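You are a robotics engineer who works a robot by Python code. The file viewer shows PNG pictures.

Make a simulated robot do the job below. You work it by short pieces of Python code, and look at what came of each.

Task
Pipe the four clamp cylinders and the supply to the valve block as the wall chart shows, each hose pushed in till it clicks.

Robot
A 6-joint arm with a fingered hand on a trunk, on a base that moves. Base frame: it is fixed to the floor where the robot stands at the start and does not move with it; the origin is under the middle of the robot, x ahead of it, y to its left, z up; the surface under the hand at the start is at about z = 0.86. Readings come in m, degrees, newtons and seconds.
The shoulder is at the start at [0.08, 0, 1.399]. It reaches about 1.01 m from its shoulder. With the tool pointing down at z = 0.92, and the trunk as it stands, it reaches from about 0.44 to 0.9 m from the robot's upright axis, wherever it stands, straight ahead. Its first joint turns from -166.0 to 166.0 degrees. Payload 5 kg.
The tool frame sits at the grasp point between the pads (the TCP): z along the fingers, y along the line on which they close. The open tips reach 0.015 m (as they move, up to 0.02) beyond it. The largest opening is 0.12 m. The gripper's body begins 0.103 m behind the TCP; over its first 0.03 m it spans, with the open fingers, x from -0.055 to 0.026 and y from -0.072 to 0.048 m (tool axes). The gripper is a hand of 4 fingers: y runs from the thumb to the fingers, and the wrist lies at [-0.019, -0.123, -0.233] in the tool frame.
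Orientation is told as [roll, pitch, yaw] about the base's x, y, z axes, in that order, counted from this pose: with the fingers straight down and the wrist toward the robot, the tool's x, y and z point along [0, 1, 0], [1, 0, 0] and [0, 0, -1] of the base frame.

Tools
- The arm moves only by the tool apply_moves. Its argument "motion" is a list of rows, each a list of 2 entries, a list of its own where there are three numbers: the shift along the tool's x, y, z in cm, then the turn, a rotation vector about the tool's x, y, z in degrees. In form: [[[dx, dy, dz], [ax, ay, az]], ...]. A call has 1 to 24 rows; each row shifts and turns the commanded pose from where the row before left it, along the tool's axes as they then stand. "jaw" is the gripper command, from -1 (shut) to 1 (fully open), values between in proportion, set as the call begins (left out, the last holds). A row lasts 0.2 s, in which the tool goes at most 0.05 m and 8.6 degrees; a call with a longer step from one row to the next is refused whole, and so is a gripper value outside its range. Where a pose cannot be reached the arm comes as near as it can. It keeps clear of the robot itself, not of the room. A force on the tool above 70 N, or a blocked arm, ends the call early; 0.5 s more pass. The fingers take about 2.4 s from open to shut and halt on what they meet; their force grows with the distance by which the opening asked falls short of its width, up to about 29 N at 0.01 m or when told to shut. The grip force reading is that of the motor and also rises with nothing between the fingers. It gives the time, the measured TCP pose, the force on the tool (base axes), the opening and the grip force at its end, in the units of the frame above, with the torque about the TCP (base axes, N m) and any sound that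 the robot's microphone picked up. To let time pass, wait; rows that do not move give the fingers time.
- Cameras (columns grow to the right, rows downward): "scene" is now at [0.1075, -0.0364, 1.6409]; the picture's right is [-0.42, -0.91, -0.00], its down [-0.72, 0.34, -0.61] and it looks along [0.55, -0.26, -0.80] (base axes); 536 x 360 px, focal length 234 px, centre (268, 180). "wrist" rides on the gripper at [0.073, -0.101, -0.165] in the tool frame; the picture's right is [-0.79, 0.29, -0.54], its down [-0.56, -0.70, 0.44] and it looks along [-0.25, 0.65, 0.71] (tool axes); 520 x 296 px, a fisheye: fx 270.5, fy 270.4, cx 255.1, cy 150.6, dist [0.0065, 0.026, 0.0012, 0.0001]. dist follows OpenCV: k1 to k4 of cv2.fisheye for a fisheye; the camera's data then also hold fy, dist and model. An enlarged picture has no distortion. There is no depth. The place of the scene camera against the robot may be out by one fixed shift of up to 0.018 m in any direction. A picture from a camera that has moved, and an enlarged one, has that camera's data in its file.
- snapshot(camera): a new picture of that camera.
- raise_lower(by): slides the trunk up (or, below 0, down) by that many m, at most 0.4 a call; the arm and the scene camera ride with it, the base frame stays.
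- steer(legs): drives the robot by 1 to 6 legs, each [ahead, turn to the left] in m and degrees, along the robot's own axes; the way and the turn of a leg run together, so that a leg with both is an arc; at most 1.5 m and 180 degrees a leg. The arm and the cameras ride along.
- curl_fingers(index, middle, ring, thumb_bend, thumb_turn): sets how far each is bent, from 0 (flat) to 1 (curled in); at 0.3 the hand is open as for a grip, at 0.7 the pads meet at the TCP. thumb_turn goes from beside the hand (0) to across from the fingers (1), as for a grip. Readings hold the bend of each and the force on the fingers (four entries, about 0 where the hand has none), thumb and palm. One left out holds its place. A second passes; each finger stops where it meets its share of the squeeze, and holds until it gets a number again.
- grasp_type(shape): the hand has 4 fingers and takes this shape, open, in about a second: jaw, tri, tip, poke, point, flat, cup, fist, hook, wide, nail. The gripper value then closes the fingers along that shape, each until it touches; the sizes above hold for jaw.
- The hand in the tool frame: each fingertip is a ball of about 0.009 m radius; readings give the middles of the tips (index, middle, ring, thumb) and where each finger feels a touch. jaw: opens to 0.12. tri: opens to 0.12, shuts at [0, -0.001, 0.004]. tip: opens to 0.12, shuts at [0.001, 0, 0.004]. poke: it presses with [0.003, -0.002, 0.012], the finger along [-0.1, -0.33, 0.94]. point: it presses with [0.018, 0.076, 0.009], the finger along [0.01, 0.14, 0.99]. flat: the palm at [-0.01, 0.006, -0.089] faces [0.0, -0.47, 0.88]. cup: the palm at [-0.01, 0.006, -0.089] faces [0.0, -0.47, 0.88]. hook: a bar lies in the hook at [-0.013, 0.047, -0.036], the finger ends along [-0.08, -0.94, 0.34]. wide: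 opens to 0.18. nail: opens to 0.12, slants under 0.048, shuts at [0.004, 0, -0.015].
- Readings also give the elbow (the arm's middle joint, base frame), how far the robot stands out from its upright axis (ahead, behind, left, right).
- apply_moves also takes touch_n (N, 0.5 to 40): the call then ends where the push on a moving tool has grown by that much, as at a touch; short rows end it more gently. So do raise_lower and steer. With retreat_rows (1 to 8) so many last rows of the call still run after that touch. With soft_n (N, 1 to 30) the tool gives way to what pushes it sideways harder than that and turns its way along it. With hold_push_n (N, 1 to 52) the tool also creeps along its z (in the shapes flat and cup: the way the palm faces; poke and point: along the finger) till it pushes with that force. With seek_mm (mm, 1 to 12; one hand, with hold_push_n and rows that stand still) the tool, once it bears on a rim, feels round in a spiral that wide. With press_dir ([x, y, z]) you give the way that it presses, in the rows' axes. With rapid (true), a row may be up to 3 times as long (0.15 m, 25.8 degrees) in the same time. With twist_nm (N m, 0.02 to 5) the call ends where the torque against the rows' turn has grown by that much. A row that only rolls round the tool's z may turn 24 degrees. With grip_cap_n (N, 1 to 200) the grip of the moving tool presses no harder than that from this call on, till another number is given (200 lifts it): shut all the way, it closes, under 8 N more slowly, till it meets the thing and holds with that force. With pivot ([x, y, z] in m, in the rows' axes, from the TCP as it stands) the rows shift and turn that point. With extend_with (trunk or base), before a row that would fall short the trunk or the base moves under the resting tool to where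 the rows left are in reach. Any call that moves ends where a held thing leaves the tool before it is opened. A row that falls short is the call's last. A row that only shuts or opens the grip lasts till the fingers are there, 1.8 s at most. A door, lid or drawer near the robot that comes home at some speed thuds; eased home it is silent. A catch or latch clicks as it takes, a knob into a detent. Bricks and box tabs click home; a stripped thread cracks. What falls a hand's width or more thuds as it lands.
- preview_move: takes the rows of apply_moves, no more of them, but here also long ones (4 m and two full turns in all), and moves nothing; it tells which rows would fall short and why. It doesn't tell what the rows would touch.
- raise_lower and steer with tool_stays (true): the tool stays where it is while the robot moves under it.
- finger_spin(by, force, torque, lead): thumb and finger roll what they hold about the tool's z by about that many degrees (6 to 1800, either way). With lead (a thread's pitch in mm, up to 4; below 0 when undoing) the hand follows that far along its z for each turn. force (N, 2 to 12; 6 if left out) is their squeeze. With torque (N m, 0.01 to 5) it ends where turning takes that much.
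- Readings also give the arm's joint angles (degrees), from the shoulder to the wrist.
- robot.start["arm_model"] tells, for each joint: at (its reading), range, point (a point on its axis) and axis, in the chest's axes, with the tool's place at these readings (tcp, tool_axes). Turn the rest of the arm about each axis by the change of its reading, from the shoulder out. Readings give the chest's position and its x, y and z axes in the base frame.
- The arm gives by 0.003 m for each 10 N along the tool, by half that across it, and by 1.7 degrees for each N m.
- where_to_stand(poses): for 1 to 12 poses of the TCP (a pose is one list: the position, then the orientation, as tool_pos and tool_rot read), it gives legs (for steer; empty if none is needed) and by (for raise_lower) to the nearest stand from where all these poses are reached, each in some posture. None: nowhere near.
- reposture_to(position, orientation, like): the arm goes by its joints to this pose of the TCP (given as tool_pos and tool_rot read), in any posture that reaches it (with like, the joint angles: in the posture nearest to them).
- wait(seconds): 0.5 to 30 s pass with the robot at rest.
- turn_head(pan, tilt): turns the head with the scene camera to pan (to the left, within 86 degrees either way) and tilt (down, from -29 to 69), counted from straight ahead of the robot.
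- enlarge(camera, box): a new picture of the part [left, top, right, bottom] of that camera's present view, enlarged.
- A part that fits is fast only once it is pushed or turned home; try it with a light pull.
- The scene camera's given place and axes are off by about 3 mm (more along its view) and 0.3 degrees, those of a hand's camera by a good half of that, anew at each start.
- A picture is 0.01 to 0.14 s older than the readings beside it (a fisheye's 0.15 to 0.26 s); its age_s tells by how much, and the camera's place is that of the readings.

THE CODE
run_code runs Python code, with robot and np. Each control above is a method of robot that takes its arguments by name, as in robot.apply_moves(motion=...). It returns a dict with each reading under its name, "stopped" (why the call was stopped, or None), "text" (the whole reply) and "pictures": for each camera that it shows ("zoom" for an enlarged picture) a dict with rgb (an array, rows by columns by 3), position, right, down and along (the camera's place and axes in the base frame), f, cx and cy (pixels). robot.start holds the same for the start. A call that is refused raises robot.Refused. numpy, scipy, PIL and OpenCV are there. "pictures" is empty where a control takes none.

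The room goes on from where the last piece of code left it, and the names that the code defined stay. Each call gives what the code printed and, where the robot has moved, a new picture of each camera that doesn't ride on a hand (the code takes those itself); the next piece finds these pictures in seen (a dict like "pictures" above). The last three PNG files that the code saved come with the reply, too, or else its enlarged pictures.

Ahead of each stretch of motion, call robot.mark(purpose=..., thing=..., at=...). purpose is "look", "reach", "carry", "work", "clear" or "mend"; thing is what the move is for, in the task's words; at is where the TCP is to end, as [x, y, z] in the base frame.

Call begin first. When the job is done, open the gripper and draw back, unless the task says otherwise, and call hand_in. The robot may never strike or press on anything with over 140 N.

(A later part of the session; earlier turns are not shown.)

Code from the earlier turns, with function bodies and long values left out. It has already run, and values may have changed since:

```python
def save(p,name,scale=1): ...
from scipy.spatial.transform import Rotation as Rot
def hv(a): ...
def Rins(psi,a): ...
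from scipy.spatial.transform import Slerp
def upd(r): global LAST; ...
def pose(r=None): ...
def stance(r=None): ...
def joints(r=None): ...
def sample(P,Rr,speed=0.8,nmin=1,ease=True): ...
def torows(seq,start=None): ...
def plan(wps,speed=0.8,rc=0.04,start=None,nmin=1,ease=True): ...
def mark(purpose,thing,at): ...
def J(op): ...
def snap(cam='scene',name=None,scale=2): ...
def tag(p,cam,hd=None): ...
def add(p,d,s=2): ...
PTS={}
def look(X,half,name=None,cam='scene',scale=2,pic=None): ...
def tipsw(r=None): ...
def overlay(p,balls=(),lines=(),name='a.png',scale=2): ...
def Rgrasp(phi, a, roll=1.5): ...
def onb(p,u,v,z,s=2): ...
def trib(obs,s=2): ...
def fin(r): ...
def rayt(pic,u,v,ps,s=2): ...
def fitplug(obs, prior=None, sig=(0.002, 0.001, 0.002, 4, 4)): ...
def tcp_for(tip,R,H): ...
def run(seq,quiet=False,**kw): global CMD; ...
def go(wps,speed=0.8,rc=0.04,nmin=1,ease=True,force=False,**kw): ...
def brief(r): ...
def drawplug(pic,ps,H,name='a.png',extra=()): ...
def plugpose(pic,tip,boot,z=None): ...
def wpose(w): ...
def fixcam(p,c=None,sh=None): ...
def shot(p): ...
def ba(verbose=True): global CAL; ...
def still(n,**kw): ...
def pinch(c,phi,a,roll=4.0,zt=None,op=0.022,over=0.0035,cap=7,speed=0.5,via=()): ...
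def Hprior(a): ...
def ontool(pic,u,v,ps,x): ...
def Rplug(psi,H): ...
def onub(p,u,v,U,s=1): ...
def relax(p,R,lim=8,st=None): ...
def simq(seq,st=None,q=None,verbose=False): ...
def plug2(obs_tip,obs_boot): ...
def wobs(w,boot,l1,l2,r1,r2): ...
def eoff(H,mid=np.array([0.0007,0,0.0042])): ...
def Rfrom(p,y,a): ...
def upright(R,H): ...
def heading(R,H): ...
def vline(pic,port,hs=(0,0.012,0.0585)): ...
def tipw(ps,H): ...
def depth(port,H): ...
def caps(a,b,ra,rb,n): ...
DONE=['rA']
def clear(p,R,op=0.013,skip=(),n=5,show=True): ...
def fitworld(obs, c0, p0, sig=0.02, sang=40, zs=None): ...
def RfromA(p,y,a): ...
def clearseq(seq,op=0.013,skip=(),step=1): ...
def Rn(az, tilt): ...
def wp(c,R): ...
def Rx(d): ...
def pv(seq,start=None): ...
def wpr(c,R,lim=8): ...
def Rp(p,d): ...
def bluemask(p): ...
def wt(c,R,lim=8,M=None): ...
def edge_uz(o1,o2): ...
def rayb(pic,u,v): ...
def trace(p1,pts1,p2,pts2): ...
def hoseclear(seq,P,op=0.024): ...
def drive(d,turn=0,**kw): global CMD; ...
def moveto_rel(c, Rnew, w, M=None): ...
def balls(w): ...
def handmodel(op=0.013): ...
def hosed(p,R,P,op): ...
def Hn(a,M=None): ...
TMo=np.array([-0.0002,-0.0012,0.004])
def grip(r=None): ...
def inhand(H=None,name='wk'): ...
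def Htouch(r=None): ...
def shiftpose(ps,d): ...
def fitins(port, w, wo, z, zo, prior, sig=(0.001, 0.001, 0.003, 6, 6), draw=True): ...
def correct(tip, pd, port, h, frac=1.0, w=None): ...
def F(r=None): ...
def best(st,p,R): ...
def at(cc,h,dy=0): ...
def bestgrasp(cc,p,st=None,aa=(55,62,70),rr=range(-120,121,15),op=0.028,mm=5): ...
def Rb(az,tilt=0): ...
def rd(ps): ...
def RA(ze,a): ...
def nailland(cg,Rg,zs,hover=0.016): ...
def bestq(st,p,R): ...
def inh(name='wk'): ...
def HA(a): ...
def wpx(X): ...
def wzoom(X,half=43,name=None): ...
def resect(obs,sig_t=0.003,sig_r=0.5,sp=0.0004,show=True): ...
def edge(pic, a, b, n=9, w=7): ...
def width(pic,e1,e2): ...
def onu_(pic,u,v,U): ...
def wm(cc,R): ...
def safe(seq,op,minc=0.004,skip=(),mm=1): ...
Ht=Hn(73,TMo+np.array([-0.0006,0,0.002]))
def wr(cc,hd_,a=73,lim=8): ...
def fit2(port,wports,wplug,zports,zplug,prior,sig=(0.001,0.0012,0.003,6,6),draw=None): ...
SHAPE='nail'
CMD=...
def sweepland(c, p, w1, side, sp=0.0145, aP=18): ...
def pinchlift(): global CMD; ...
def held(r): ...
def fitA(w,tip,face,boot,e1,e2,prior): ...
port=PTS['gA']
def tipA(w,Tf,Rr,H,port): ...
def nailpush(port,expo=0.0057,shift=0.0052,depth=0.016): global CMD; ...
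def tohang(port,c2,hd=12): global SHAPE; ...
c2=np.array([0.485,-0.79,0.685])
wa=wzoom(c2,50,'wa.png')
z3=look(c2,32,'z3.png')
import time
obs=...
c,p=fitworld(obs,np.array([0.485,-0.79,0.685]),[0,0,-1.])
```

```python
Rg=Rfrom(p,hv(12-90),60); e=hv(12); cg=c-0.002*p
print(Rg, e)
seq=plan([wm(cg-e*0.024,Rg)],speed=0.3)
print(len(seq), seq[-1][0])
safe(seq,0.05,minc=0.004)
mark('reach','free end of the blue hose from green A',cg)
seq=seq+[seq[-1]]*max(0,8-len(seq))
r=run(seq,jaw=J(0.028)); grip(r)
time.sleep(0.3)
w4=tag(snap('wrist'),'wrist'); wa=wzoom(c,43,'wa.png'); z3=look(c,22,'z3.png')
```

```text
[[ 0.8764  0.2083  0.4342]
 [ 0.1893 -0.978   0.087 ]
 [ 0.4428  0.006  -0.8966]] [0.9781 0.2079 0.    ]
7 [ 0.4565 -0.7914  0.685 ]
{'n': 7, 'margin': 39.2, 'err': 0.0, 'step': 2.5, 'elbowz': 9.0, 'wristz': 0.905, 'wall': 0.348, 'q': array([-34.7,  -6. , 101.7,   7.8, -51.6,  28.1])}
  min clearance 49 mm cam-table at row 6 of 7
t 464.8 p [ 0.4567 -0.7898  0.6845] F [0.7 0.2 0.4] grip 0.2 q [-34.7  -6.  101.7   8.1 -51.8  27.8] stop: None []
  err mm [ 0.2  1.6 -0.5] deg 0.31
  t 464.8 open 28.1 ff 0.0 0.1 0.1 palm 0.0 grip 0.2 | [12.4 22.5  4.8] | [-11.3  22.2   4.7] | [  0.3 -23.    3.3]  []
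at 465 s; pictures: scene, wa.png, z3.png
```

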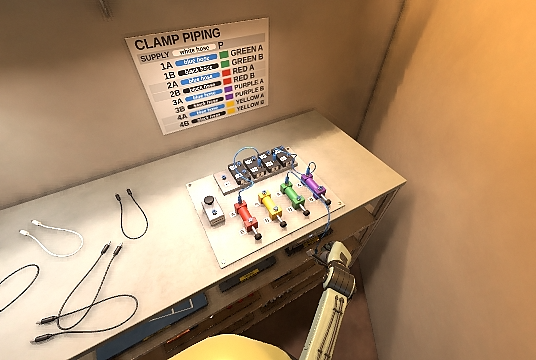

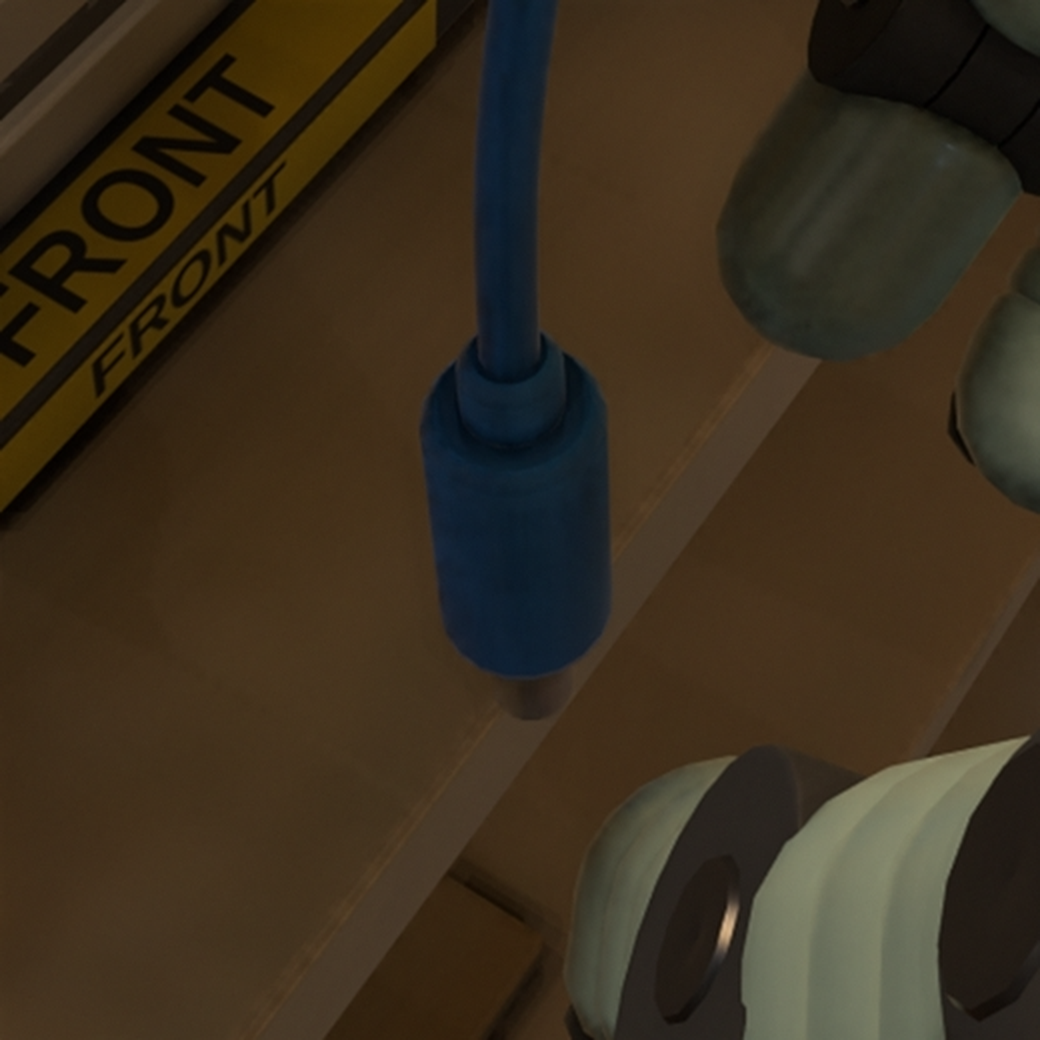

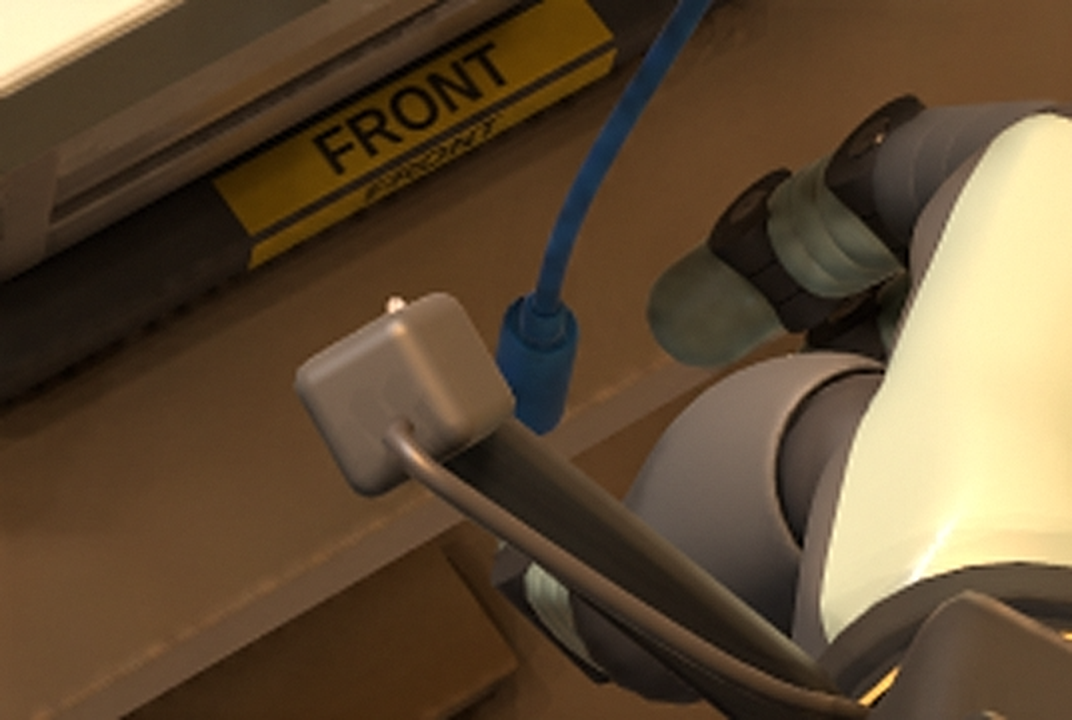

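```python
obs=[(wa,'pt',510,357,0.0),(wa,'pt',533,690,0.0465)]+[(wa,'sil',*q,0.0061) for q in ((421,430),(441,615),(608,420),(611,600))]+[(z3,'pt',544,307,0.0)]+[(z3,'sil',*q,0.0061) for q in ((500,335),(578,335),(565,410))]
c,p=fitworld(obs,c,p,sig=0.003,sang=5)
Rg=Rfrom(p,hv(12-90),60); cg=c-0.002*p
tg=moveto_rel(cg,Rg,wa,TMo); print(tg[0]-CMD[0])
seq=plan([tg],speed=0.2); safe(seq,0.028,minc=0.004)
r=run(seq+[seq[-1]]); time.sleep(0.3); w=inhand((TMo,np.array([-0.5,0,0.866])),'wk')
```

```text
C [ 0.4813 -0.7845  0.6789] p [-0.0481 -0.0376 -0.9981] az -142.0 el -86.5 sd mm [0.8 1.  2. ] deg [0.4 0.4] maxres 1.4
[0.0228 0.0046 0.0006]
{'n': 4, 'margin': 45.5, 'err': 0.0, 'step': 2.0, 'elbowz': 9.0, 'wristz': 0.884, 'wall': 0.395, 'q': array([-38.5,  -5.4, 100.5,   4.1, -49.3,  32.9])}
  min clearance 28 mm cam-table at row 3 of 4
t 466.0 p [ 0.4803 -0.7842  0.686 ] F [-0.2  0.  -0.7] grip 0.0 q [-38.6  -5.5 100.7   4.3 -49.5  32.7] stop: None []
  err mm [1.  2.5 0.3] deg 0.49
at 466 s; pictures: scene, wk.png, wko.png
```

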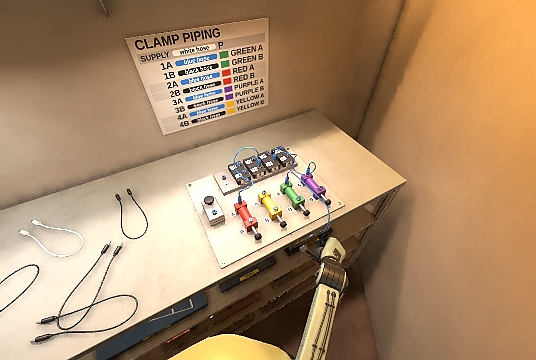

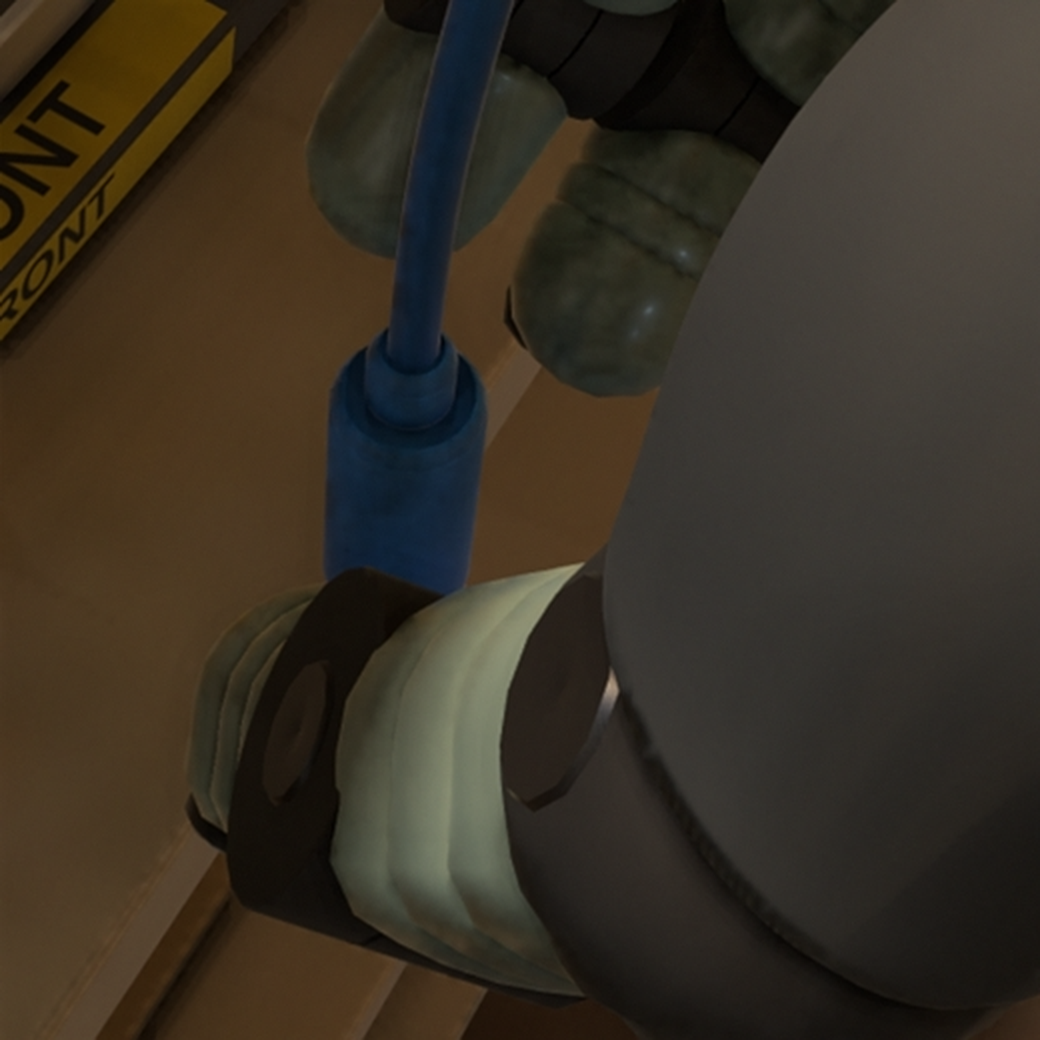

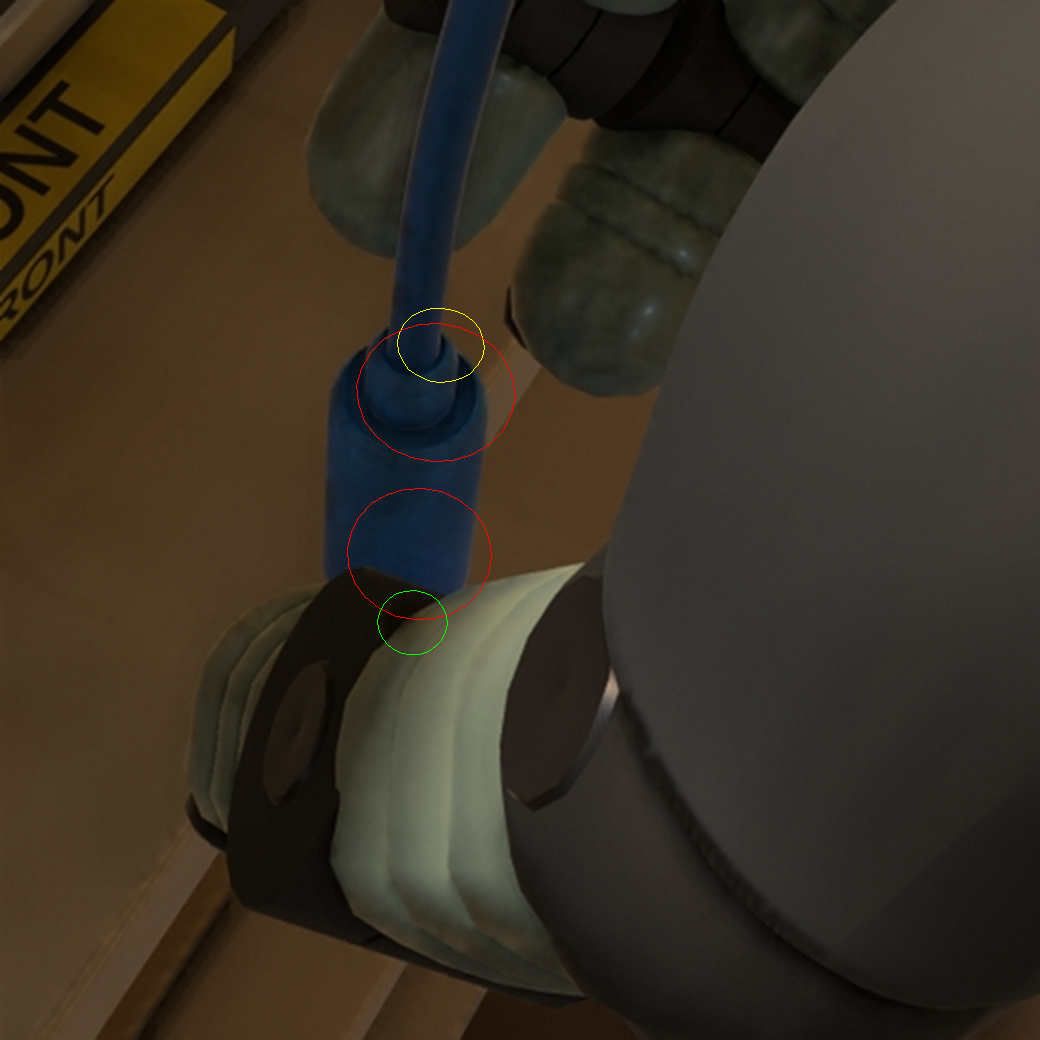

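```python
H0=fitplug([(w,wpose(w),'pt',413,352,0.0)]+[(w,wpose(w),'sil',*q,0.0061) for q in ((328,420),(325,560),(486,420),(468,580))],prior=(TMo+0.002*np.array([-0.5,0,0.866]),np.array([-0.5,0,0.866])),sig=(0.003,0.002,0.002,3,3))
d=H0[0]-(TMo+0.002*H0[1]); print(d)
dd=CMD[1]@d; dd=e*(dd@e); print(dd)
tg=(CMD[0]+dd,CMD[1])
r=run([tg]*3,jaw=-1,grip_cap_n=12); r=still(3); grip(r); time.sleep(0.2); w=inhand(Ht,'wk')
```

```text
C [ 0.0005 -0.0012  0.0067] a 59.6 yaw 0.2 res [ 0.7  0.   0.  -0.1  0.1 -0.1 -0.1  0.1  0.1 -0.2 -0.2 -0.1]
[0.0017 0.     0.001 ]
[0.0019 0.0004 0.    ]
t 467.0 p [ 0.4813 -0.7857  0.6865] F [-0.7  1.1  0.1] grip 0.1 q [-38.8  -5.4 100.6   4.2 -49.5  33. ] stop: None []
  err mm [0.  0.6 0.8] deg 0.49
  t 468.1 open 1.5 ff 4.5 9.0 10.7 palm 0.1 grip 11.9 | [10.9  9.3  3.9] d [-6.1 -1.9 -2.3] | [-12.5  11.7   5.2] d [ 5.4 -5.4  0.4] | [  1.  -10.6   2.9] d [-2.2  7.7  0.8]  []
at 468 s; pictures: scene, wk.png, wko.png
```

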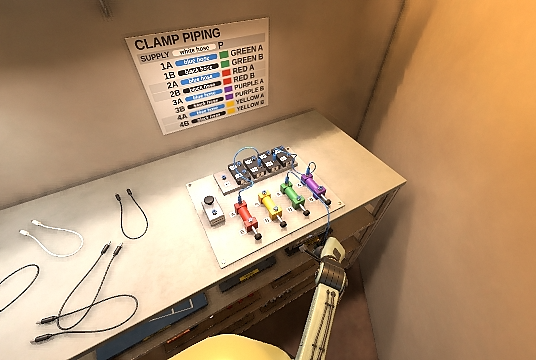

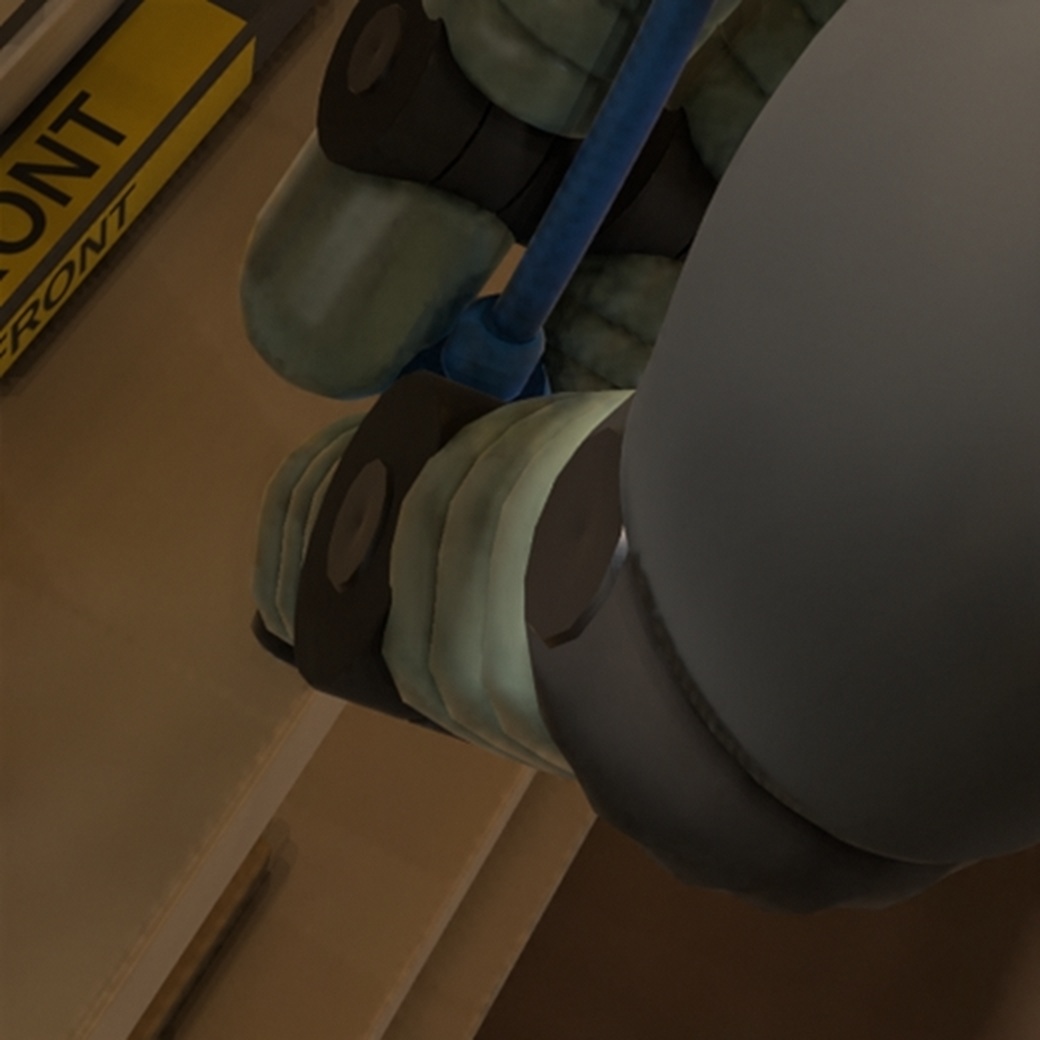

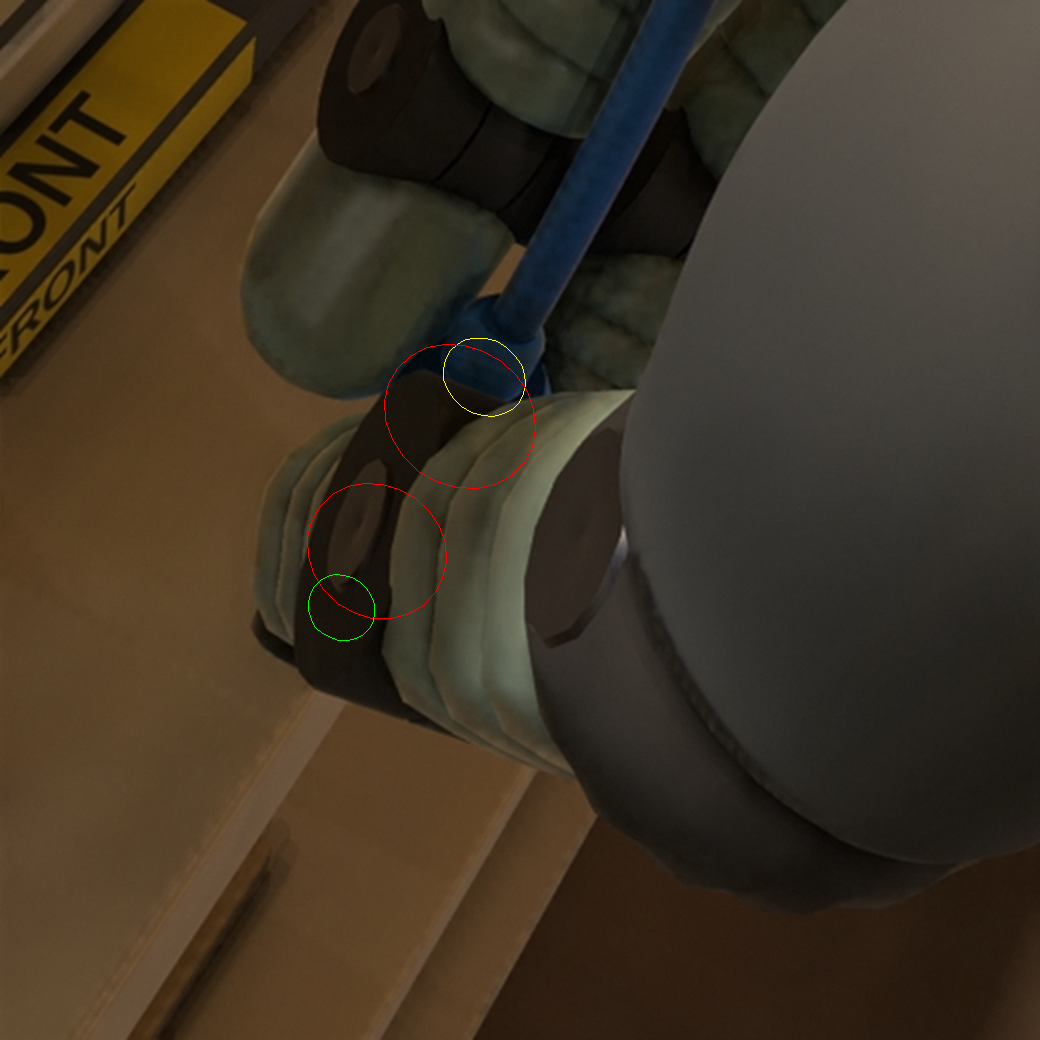

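```python
z1=look(np.array([0.76,-0.68,0.95]),60,'a.png')
z2=look(np.array([0.795,-0.65,0.96]),28,'b.png')
print(PTS['1A'],PTS['gA'])
for hd in (60,80,100,115,130,145):
    R=Rplug(hd,Ht); p_=tcp_for(PTS['1A']+[0,0,0.02],R,Ht); print(hd,best(stance(),p_,R)); 
    p_=tcp_for(PTS['1A']+[0,0,-0.01],R,Ht); clear(p_,R,0.012)
```

```text
[ 0.7952 -0.6405  0.926 ] [ 0.6741 -0.7545  0.9188]
60 (24, array([-66.,  39.,  91.,  10., -91.,  15.]))
  clear: ['curled-2Aplug 10', 'mtip-1Afit 11', 'ttip-1Afit 12', 'itip-1Afit 16', 'mtip-valves 17']
80 (23, array([-62.,  44.,  82.,  24., -92.,  -5.]))
  clear: ['mtip-1Afit 11', 'ttip-1Afit 12', 'curled-2Aplug 14', 'itip-1Afit 16', 'mtip-valves 17']
100 (20, array([-60.,  51.,  68.,  35., -95., -24.]))
  clear: ['mtip-1Afit 11', 'ttip-1Afit 12', 'itip-1Afit 16', 'curled-2Aplug 17', 'mtip-valves 17']
115 (17, array([-60.,  57.,  54.,  39., -98., -40.]))
  clear: ['mtip-1Afit 11', 'ttip-1Afit 12', 'itip-1Afit 16', 'mtip-valves 17', 'curled-2Aplug 21']
130 (17, array([-61.,  68.,  31.,  41., -98., -58.]))
  clear: ['mtip-1Afit 11', 'ttip-1Afit 12', 'itip-1Afit 16', 'mtip-valves 17', 'ttip-valves 21']
145 None
  clear: ['mtip-1Afit 11', 'ttip-1Afit 12', 'itip-1Afit 16', 'mtip-valves 17', 'ttip-valves 21']
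at 468 s; pictures: a.png, b.png
```

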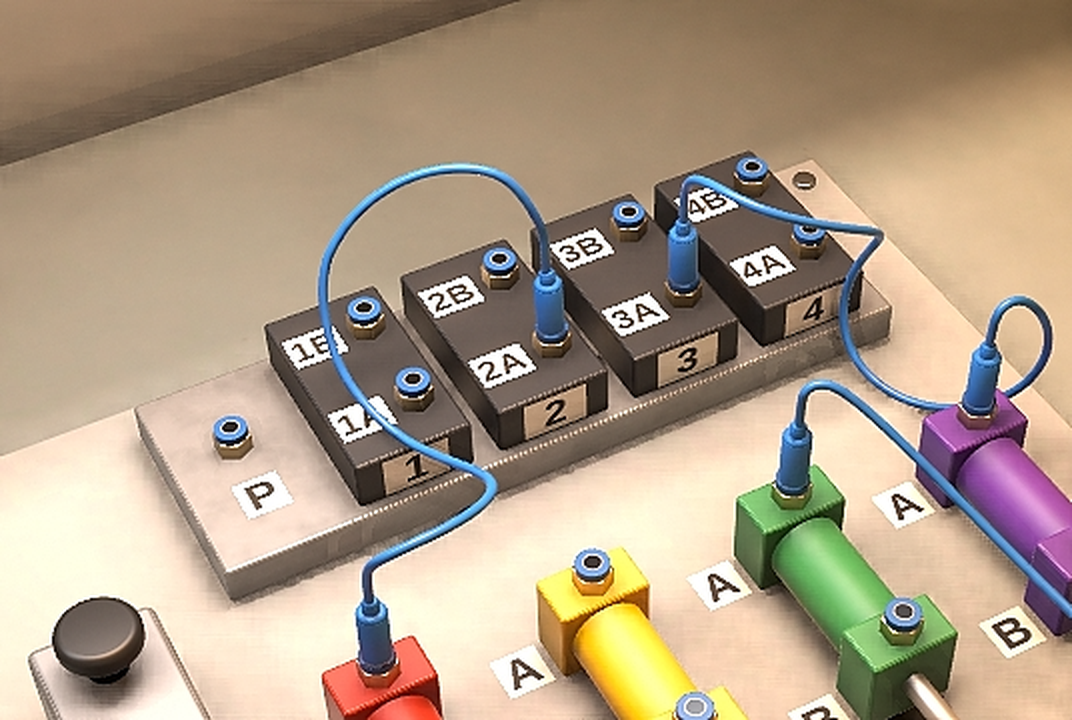

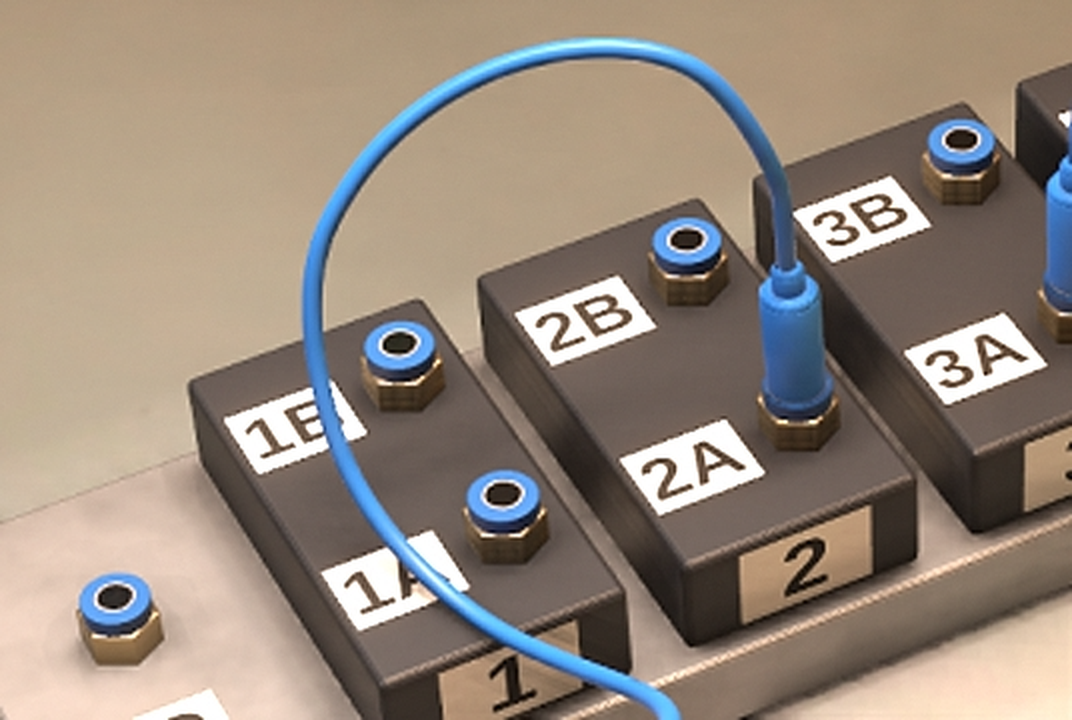

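```python
def vis(p_,R,X,op=0.012,pic=None):
    S,N=handmodel(op); C=S[:,:3]@R.T+p_; o=rayb(pic or z1,0,0)[0]; d=(o-X)/np.linalg.norm(o-X); t=np.clip((C-X)@d,0,None); dist=np.linalg.norm(C-X-t[:,None]*d,axis=1)-S[:,3]; i=dist.argmin(); return round(dist[i]*1000),N[i]
port=PTS['1A']
for hd in (60,80,90,100,110,120,130):
    R=Rplug(hd,Ht); p_=tcp_for(port+[0,0,0.02],R,Ht); print(hd,[vis(p_,R,port+[0,0,h]) for h in (0,0.02,0.035)],best(stance(),p_,R)[0])
def carry(port,hd,way,H=None):
    H=H or Ht
    c0=CMD[0]+CMD[1]@TMo
    W=[(CMD[0]+[-0.055,-0.003,0.012],CMD[1])]+[wr(*q) for q in way]
    R=Rplug(hd,H); W.append((tcp_for(port+[0,0,0.02],R,H),R)); return W
hd=115
way=[([0.42,-0.79,0.92],25,68),([0.50,-0.78,1.10],55,73),([0.64,-0.745,1.14],90,73),([0.735,-0.672,1.03],110,73),([0.772,-0.652,0.992],hd,73)]
W=carry(port,hd,way); seq=plan(W,speed=0.7,rc=0.05); safe(seq,0.012,minc=0.008); print(len(seq))
```

```text
60 [(16, np.str_('ttip')), (3, np.str_('ttip')), (-6, np.str_('ttip'))] 24
80 [(15, np.str_('ttip')), (1, np.str_('ttip')), (-5, np.str_('ttip'))] 23
90 [(15, np.str_('ttip')), (2, np.str_('ttip')), (-4, np.str_('ttip'))] 21
100 [(17, np.str_('ttip')), (4, np.str_('ttip')), (-2, np.str_('ttip'))] 20
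110 [(18, np.str_('ttip')), (7, np.str_('ttip')), (0, np.str_('ttip'))] 18
120 [(20, np.str_('ttip')), (9, np.str_('ttip')), (2, np.str_('ttip'))] 16
130 [(23, np.str_('ttip')), (12, np.str_('ttip')), (4, np.str_('ttip'))] 17
{'n': 28, 'margin': 6.8, 'err': 0.0, 'step': 9.9, 'elbowz': 1.097, 'wristz': 1.31, 'wall': 0.343, 'q': array([-60.1,  57.4,  53.7,  39.5, -98.1, -39.9])}
  min clearance 37 mm mtip-1Afit at row 27 of 28
28
at 468 s; pictures: none, as the robot has not moved
```

```python
mark('carry','free end of the blue hose to valve port 1A',W[-1][0])
r=run(seq+[seq[-1]]); grip(r); time.sleep(0.3)
w4=tag(snap('wrist','w4.png'),'wrist'); wq=wzoom(port+[0,0,0.015],43,'wq.png'); zq=look(port+[0.0,-0.02,0.015],28,'zq.png')
```

```text
t 474.5 p [ 0.797  -0.6381  0.9802] F [-0.3 -0.4  0.2] grip 12.1 q [-60.3  57.3  53.7  39.2 -98.2 -40. ] stop: None []
  err mm [ 0.3  2.8 -0.3] deg 0.39
  t 474.5 open 1.6 ff 5.5 9.4 10.0 palm 0.0 grip 12.1 | [10.9  9.3  3.9] d [-5.8 -2.5 -3. ] | [-10.6   9.8   5.7] d [ 3.  -2.6  0.9] | [ 2.2 -8.9  2.6] d [-2.6  7.3  1.3]  []
at 475 s; pictures: scene, w4.png, wq.png, zq.png
```

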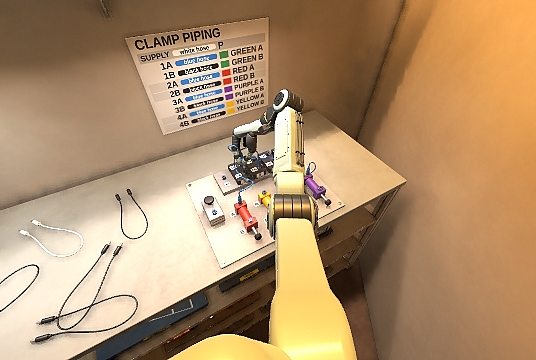

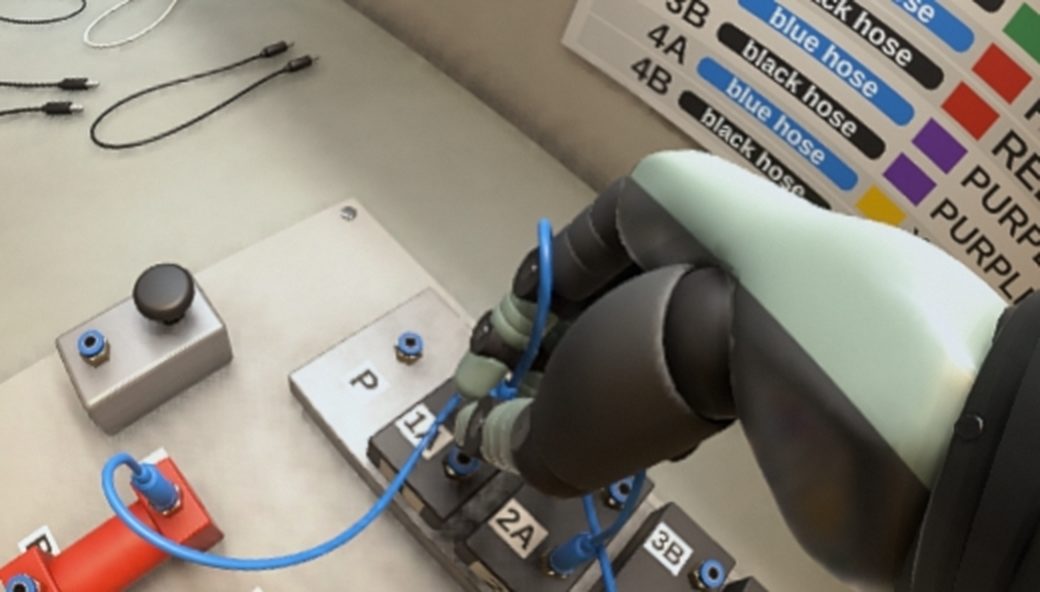

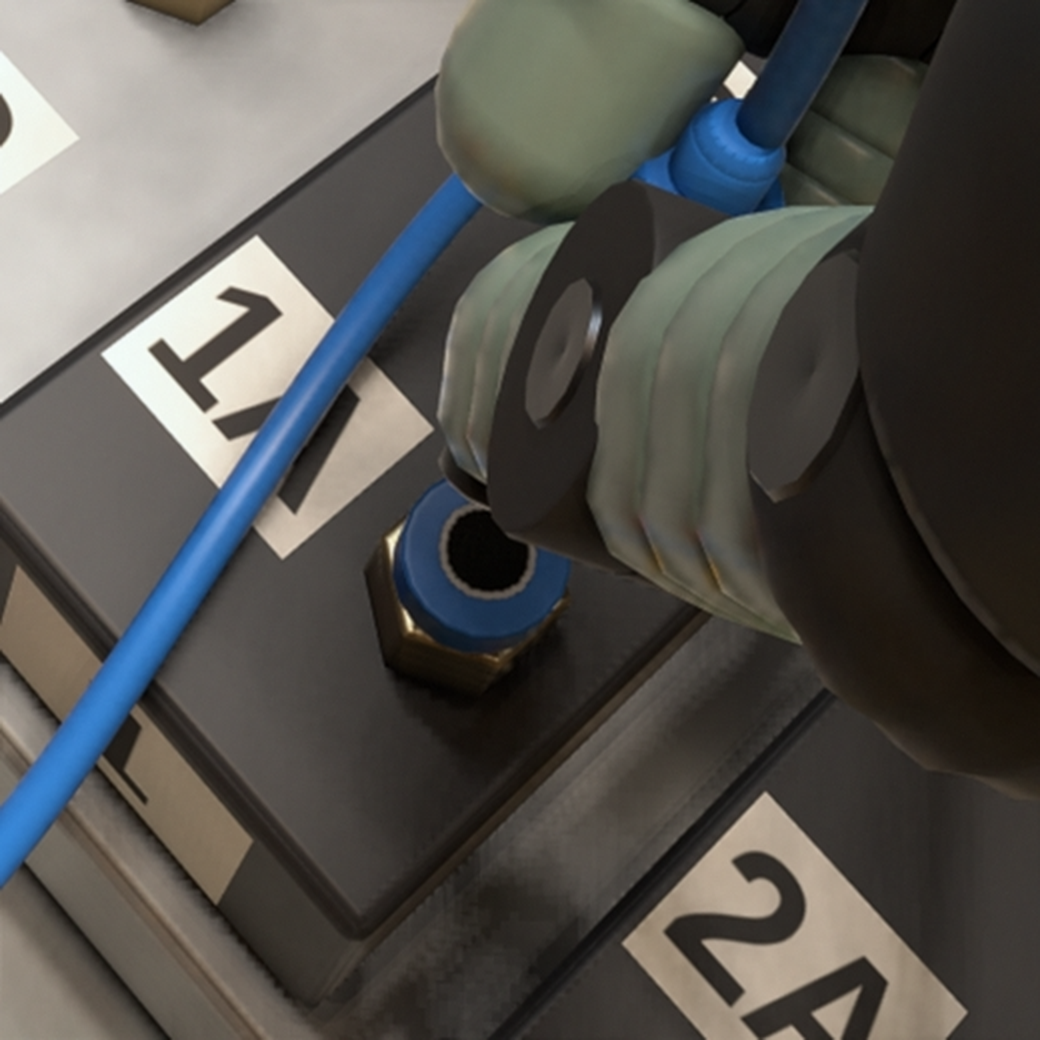

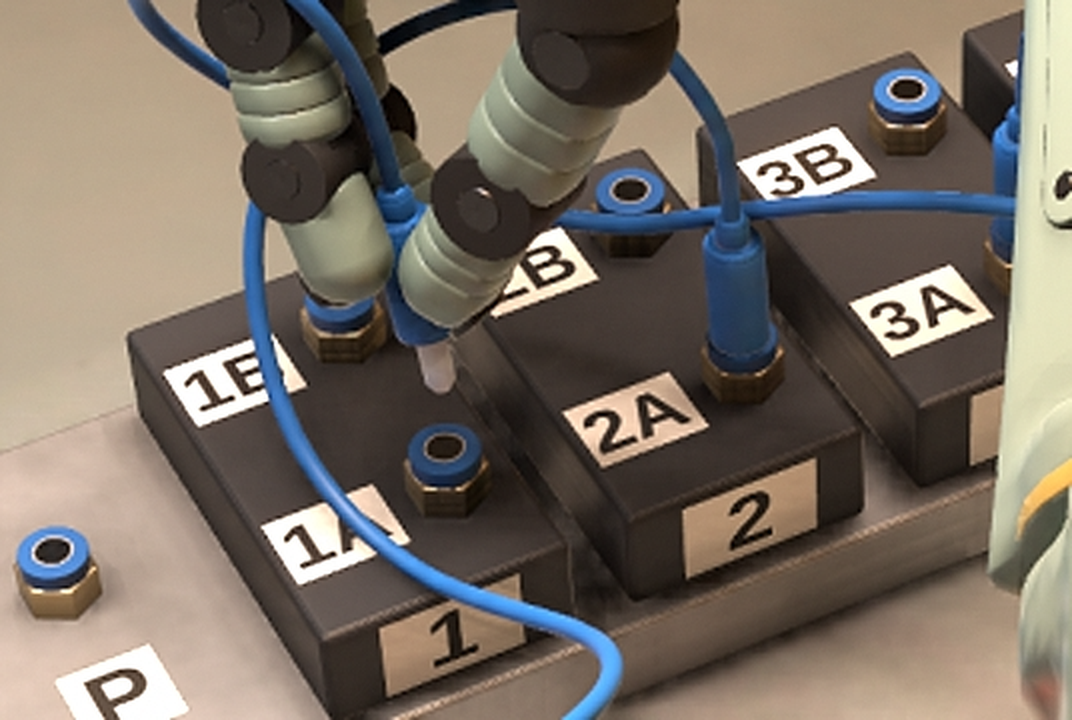

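```python
wP=wzoom(PTS['P'],43,'a.png'); w3=wzoom(PTS['3B'],43,'b.png'); zp=look(port+[0,0,0.025],14,'c.png')
```

```text
at 475 s; pictures: a.png, b.png, c.png
```

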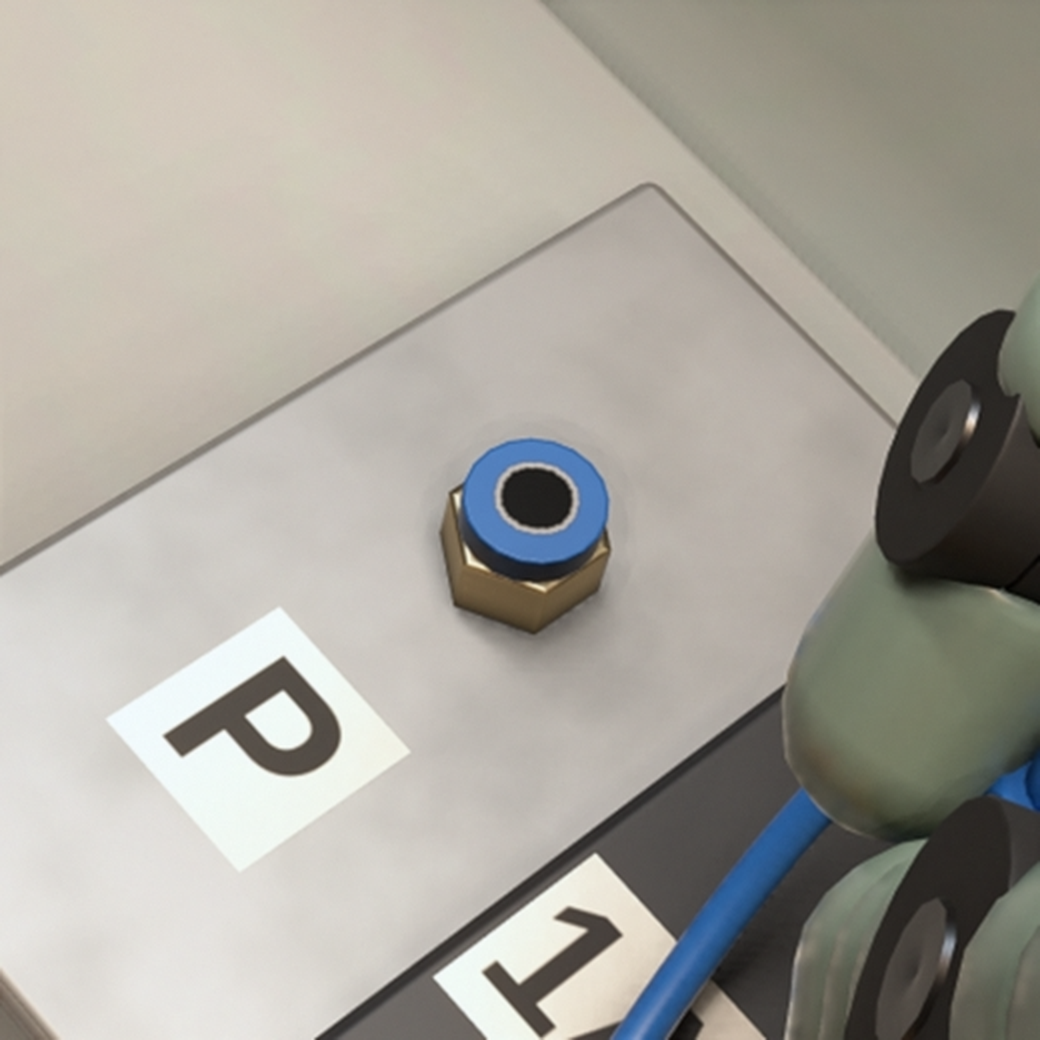

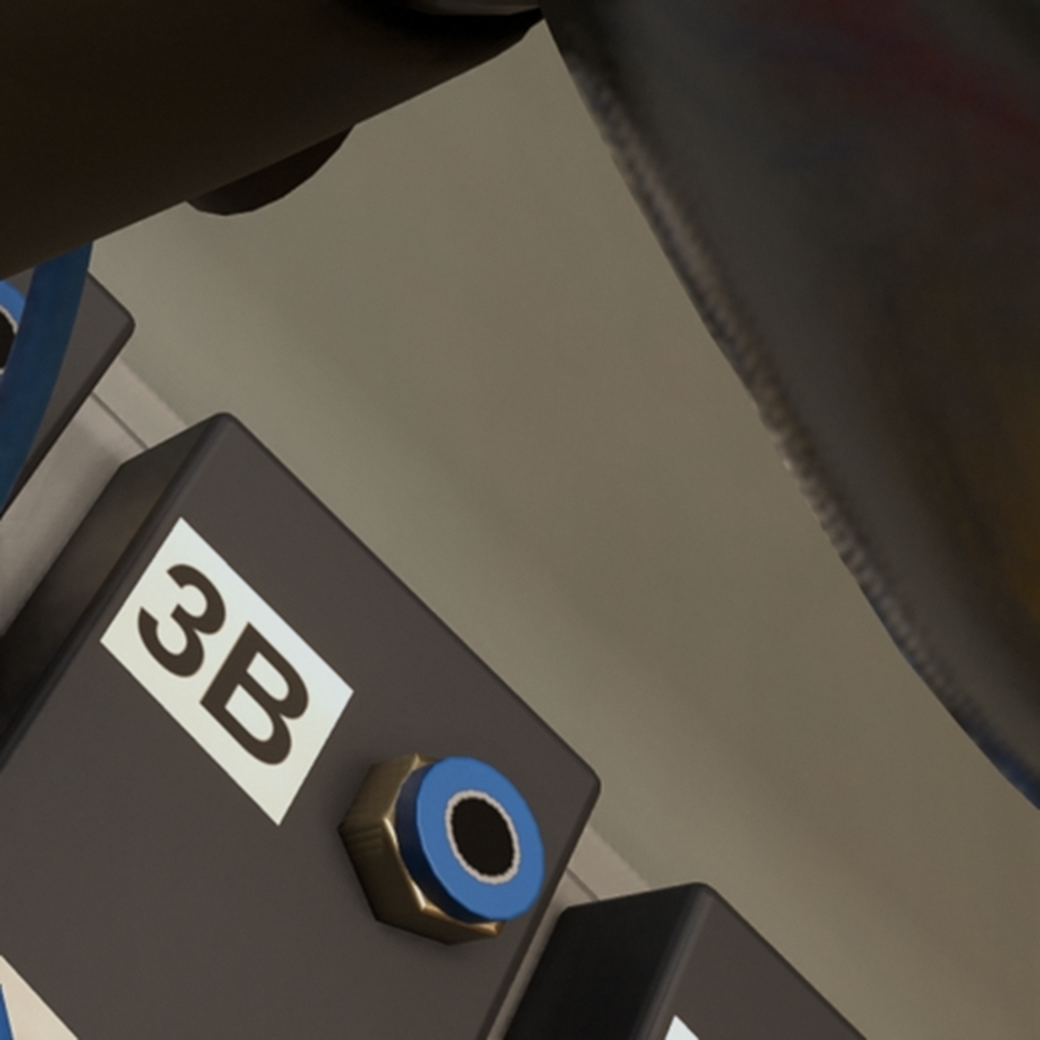

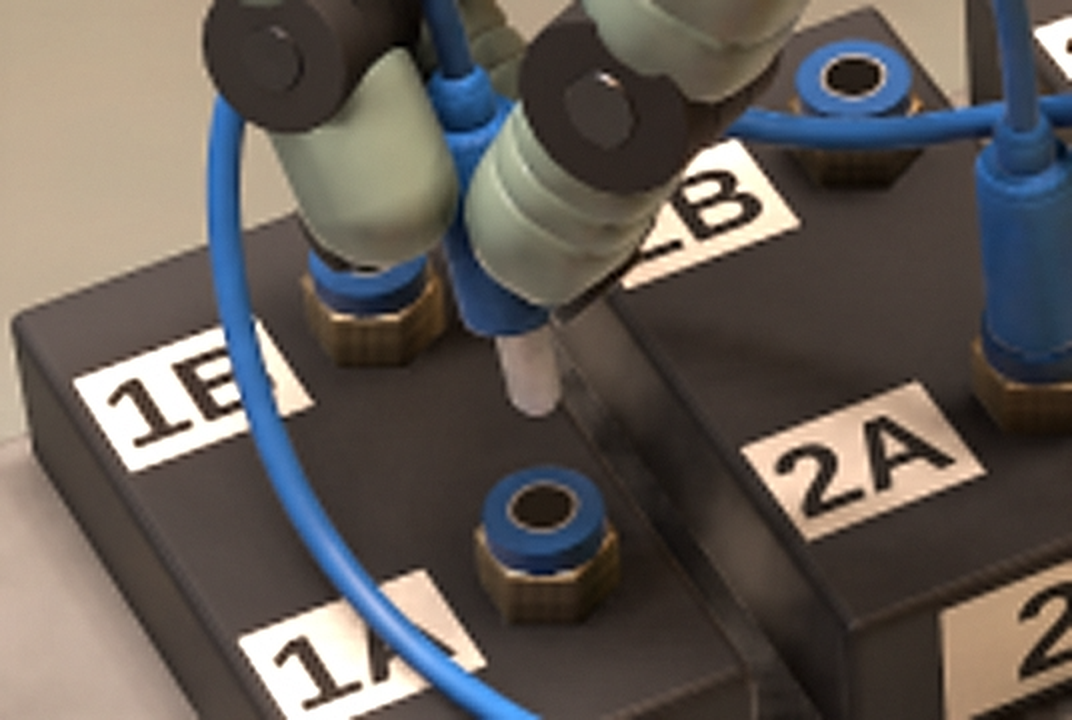

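```python
wports=[(wq,'1A',486,556),(wP,'P',535,501),(w3,'3B',479,839)]
zports=[(zp,'1A',543,510),(zp,'2B',854,80),(zq,'P',52,552),(zq,'3B',907,92)]
wplug=[(wq,'pt',746,130,0.0),(wq,'sil',783,200,0.0061)]
zplug=[(zp,'pt',458,82,0.0),(zp,'pt',535,398,0.0465),(zp,'sil',444,250,0.0061),(zp,'sil',466,325,0.0061),(zp,'sil',499,350,0.003),(zp,'sil',555,345,0.003)]
H,tip,pd=fit2(port,wports,wplug,zports,zplug,Ht,sig=(0.0015,0.0015,0.003,8,10),draw=zp)
```

```text
cam shift mm [0.2 0.  0.7] sd [1.5 1.5 1.1] rot deg [-0.19 -0.03  0.06] res [0.1 0.1 0.1]
cam shift mm [ 0.  -0.3 -0.4] sd [1.5 1.4 1.5] rot deg [-0.05  0.03  0.05] res [0.  0.1 0.1 0. ]
C [-0.0009  0.0019  0.0069] a 73.3 yaw -9.3 maxres 2.0 tip-port [-1.9 -0.2 19.9] sd [1.  0.4 0.8] dir [-0.1519 -0.0683 -0.986 ]
at 475 s; pictures: zko.png
```

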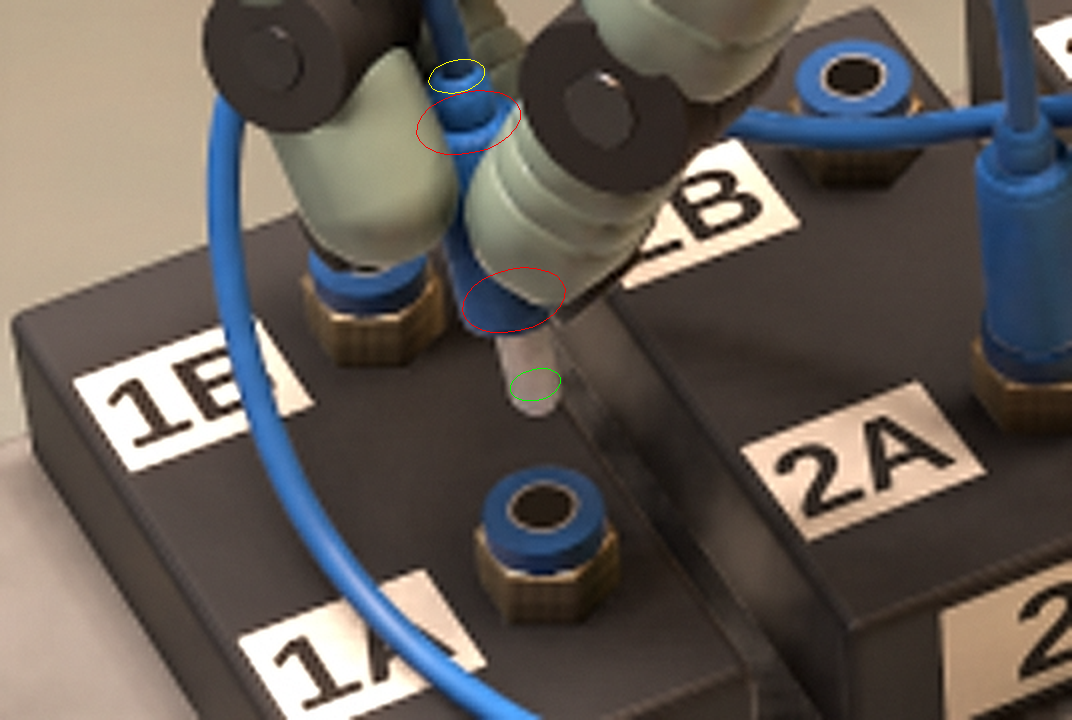

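```python
HH=H; tg=correct(tip,pd,port,0.005); seq=plan([tg],speed=0.25); safe(seq,0.012,minc=0.004)
r=run(seq+[seq[-1]]); grip(r); time.sleep(0.3)
w4=tag(snap('wrist'),'wrist'); wq=wzoom(port+[0,0,0.015],43,'wq.png'); wP=wzoom(PTS['P'],43,'a.png'); zp=look(port+[0,0,0.018],14,'c.png')
```

```text
{'n': 7, 'margin': 17.0, 'err': 0.0, 'step': 1.6, 'elbowz': 1.088, 'wristz': 1.196, 'wall': 0.389, 'q': array([-57.4,  51.4,  59.4,  47.6, -93.8, -43.5])}
  min clearance 24 mm ttip-1Afit at row 6 of 7
t 476.2 p [ 0.7929 -0.6408  0.9647] F [0.5 0.3 1.2] grip 11.5 q [-57.6  51.3  59.5  47.4 -94.  -43.5] stop: None []
  err mm [-0.3  2.3 -0.9] deg 0.45
  t 476.2 open 1.6 ff 5.5 9.5 10.0 palm 0.0 grip 11.5 | [10.9  9.3  3.9] d [-5.8 -2.6 -3.6] | [-10.6   9.8   5.7] d [ 3.8 -3.6  0. ] | [ 2.2 -8.9  2.6] d [-2.8  6.9  0.7]  []
at 476 s; pictures: scene, wq.png, a.png, c.png
```

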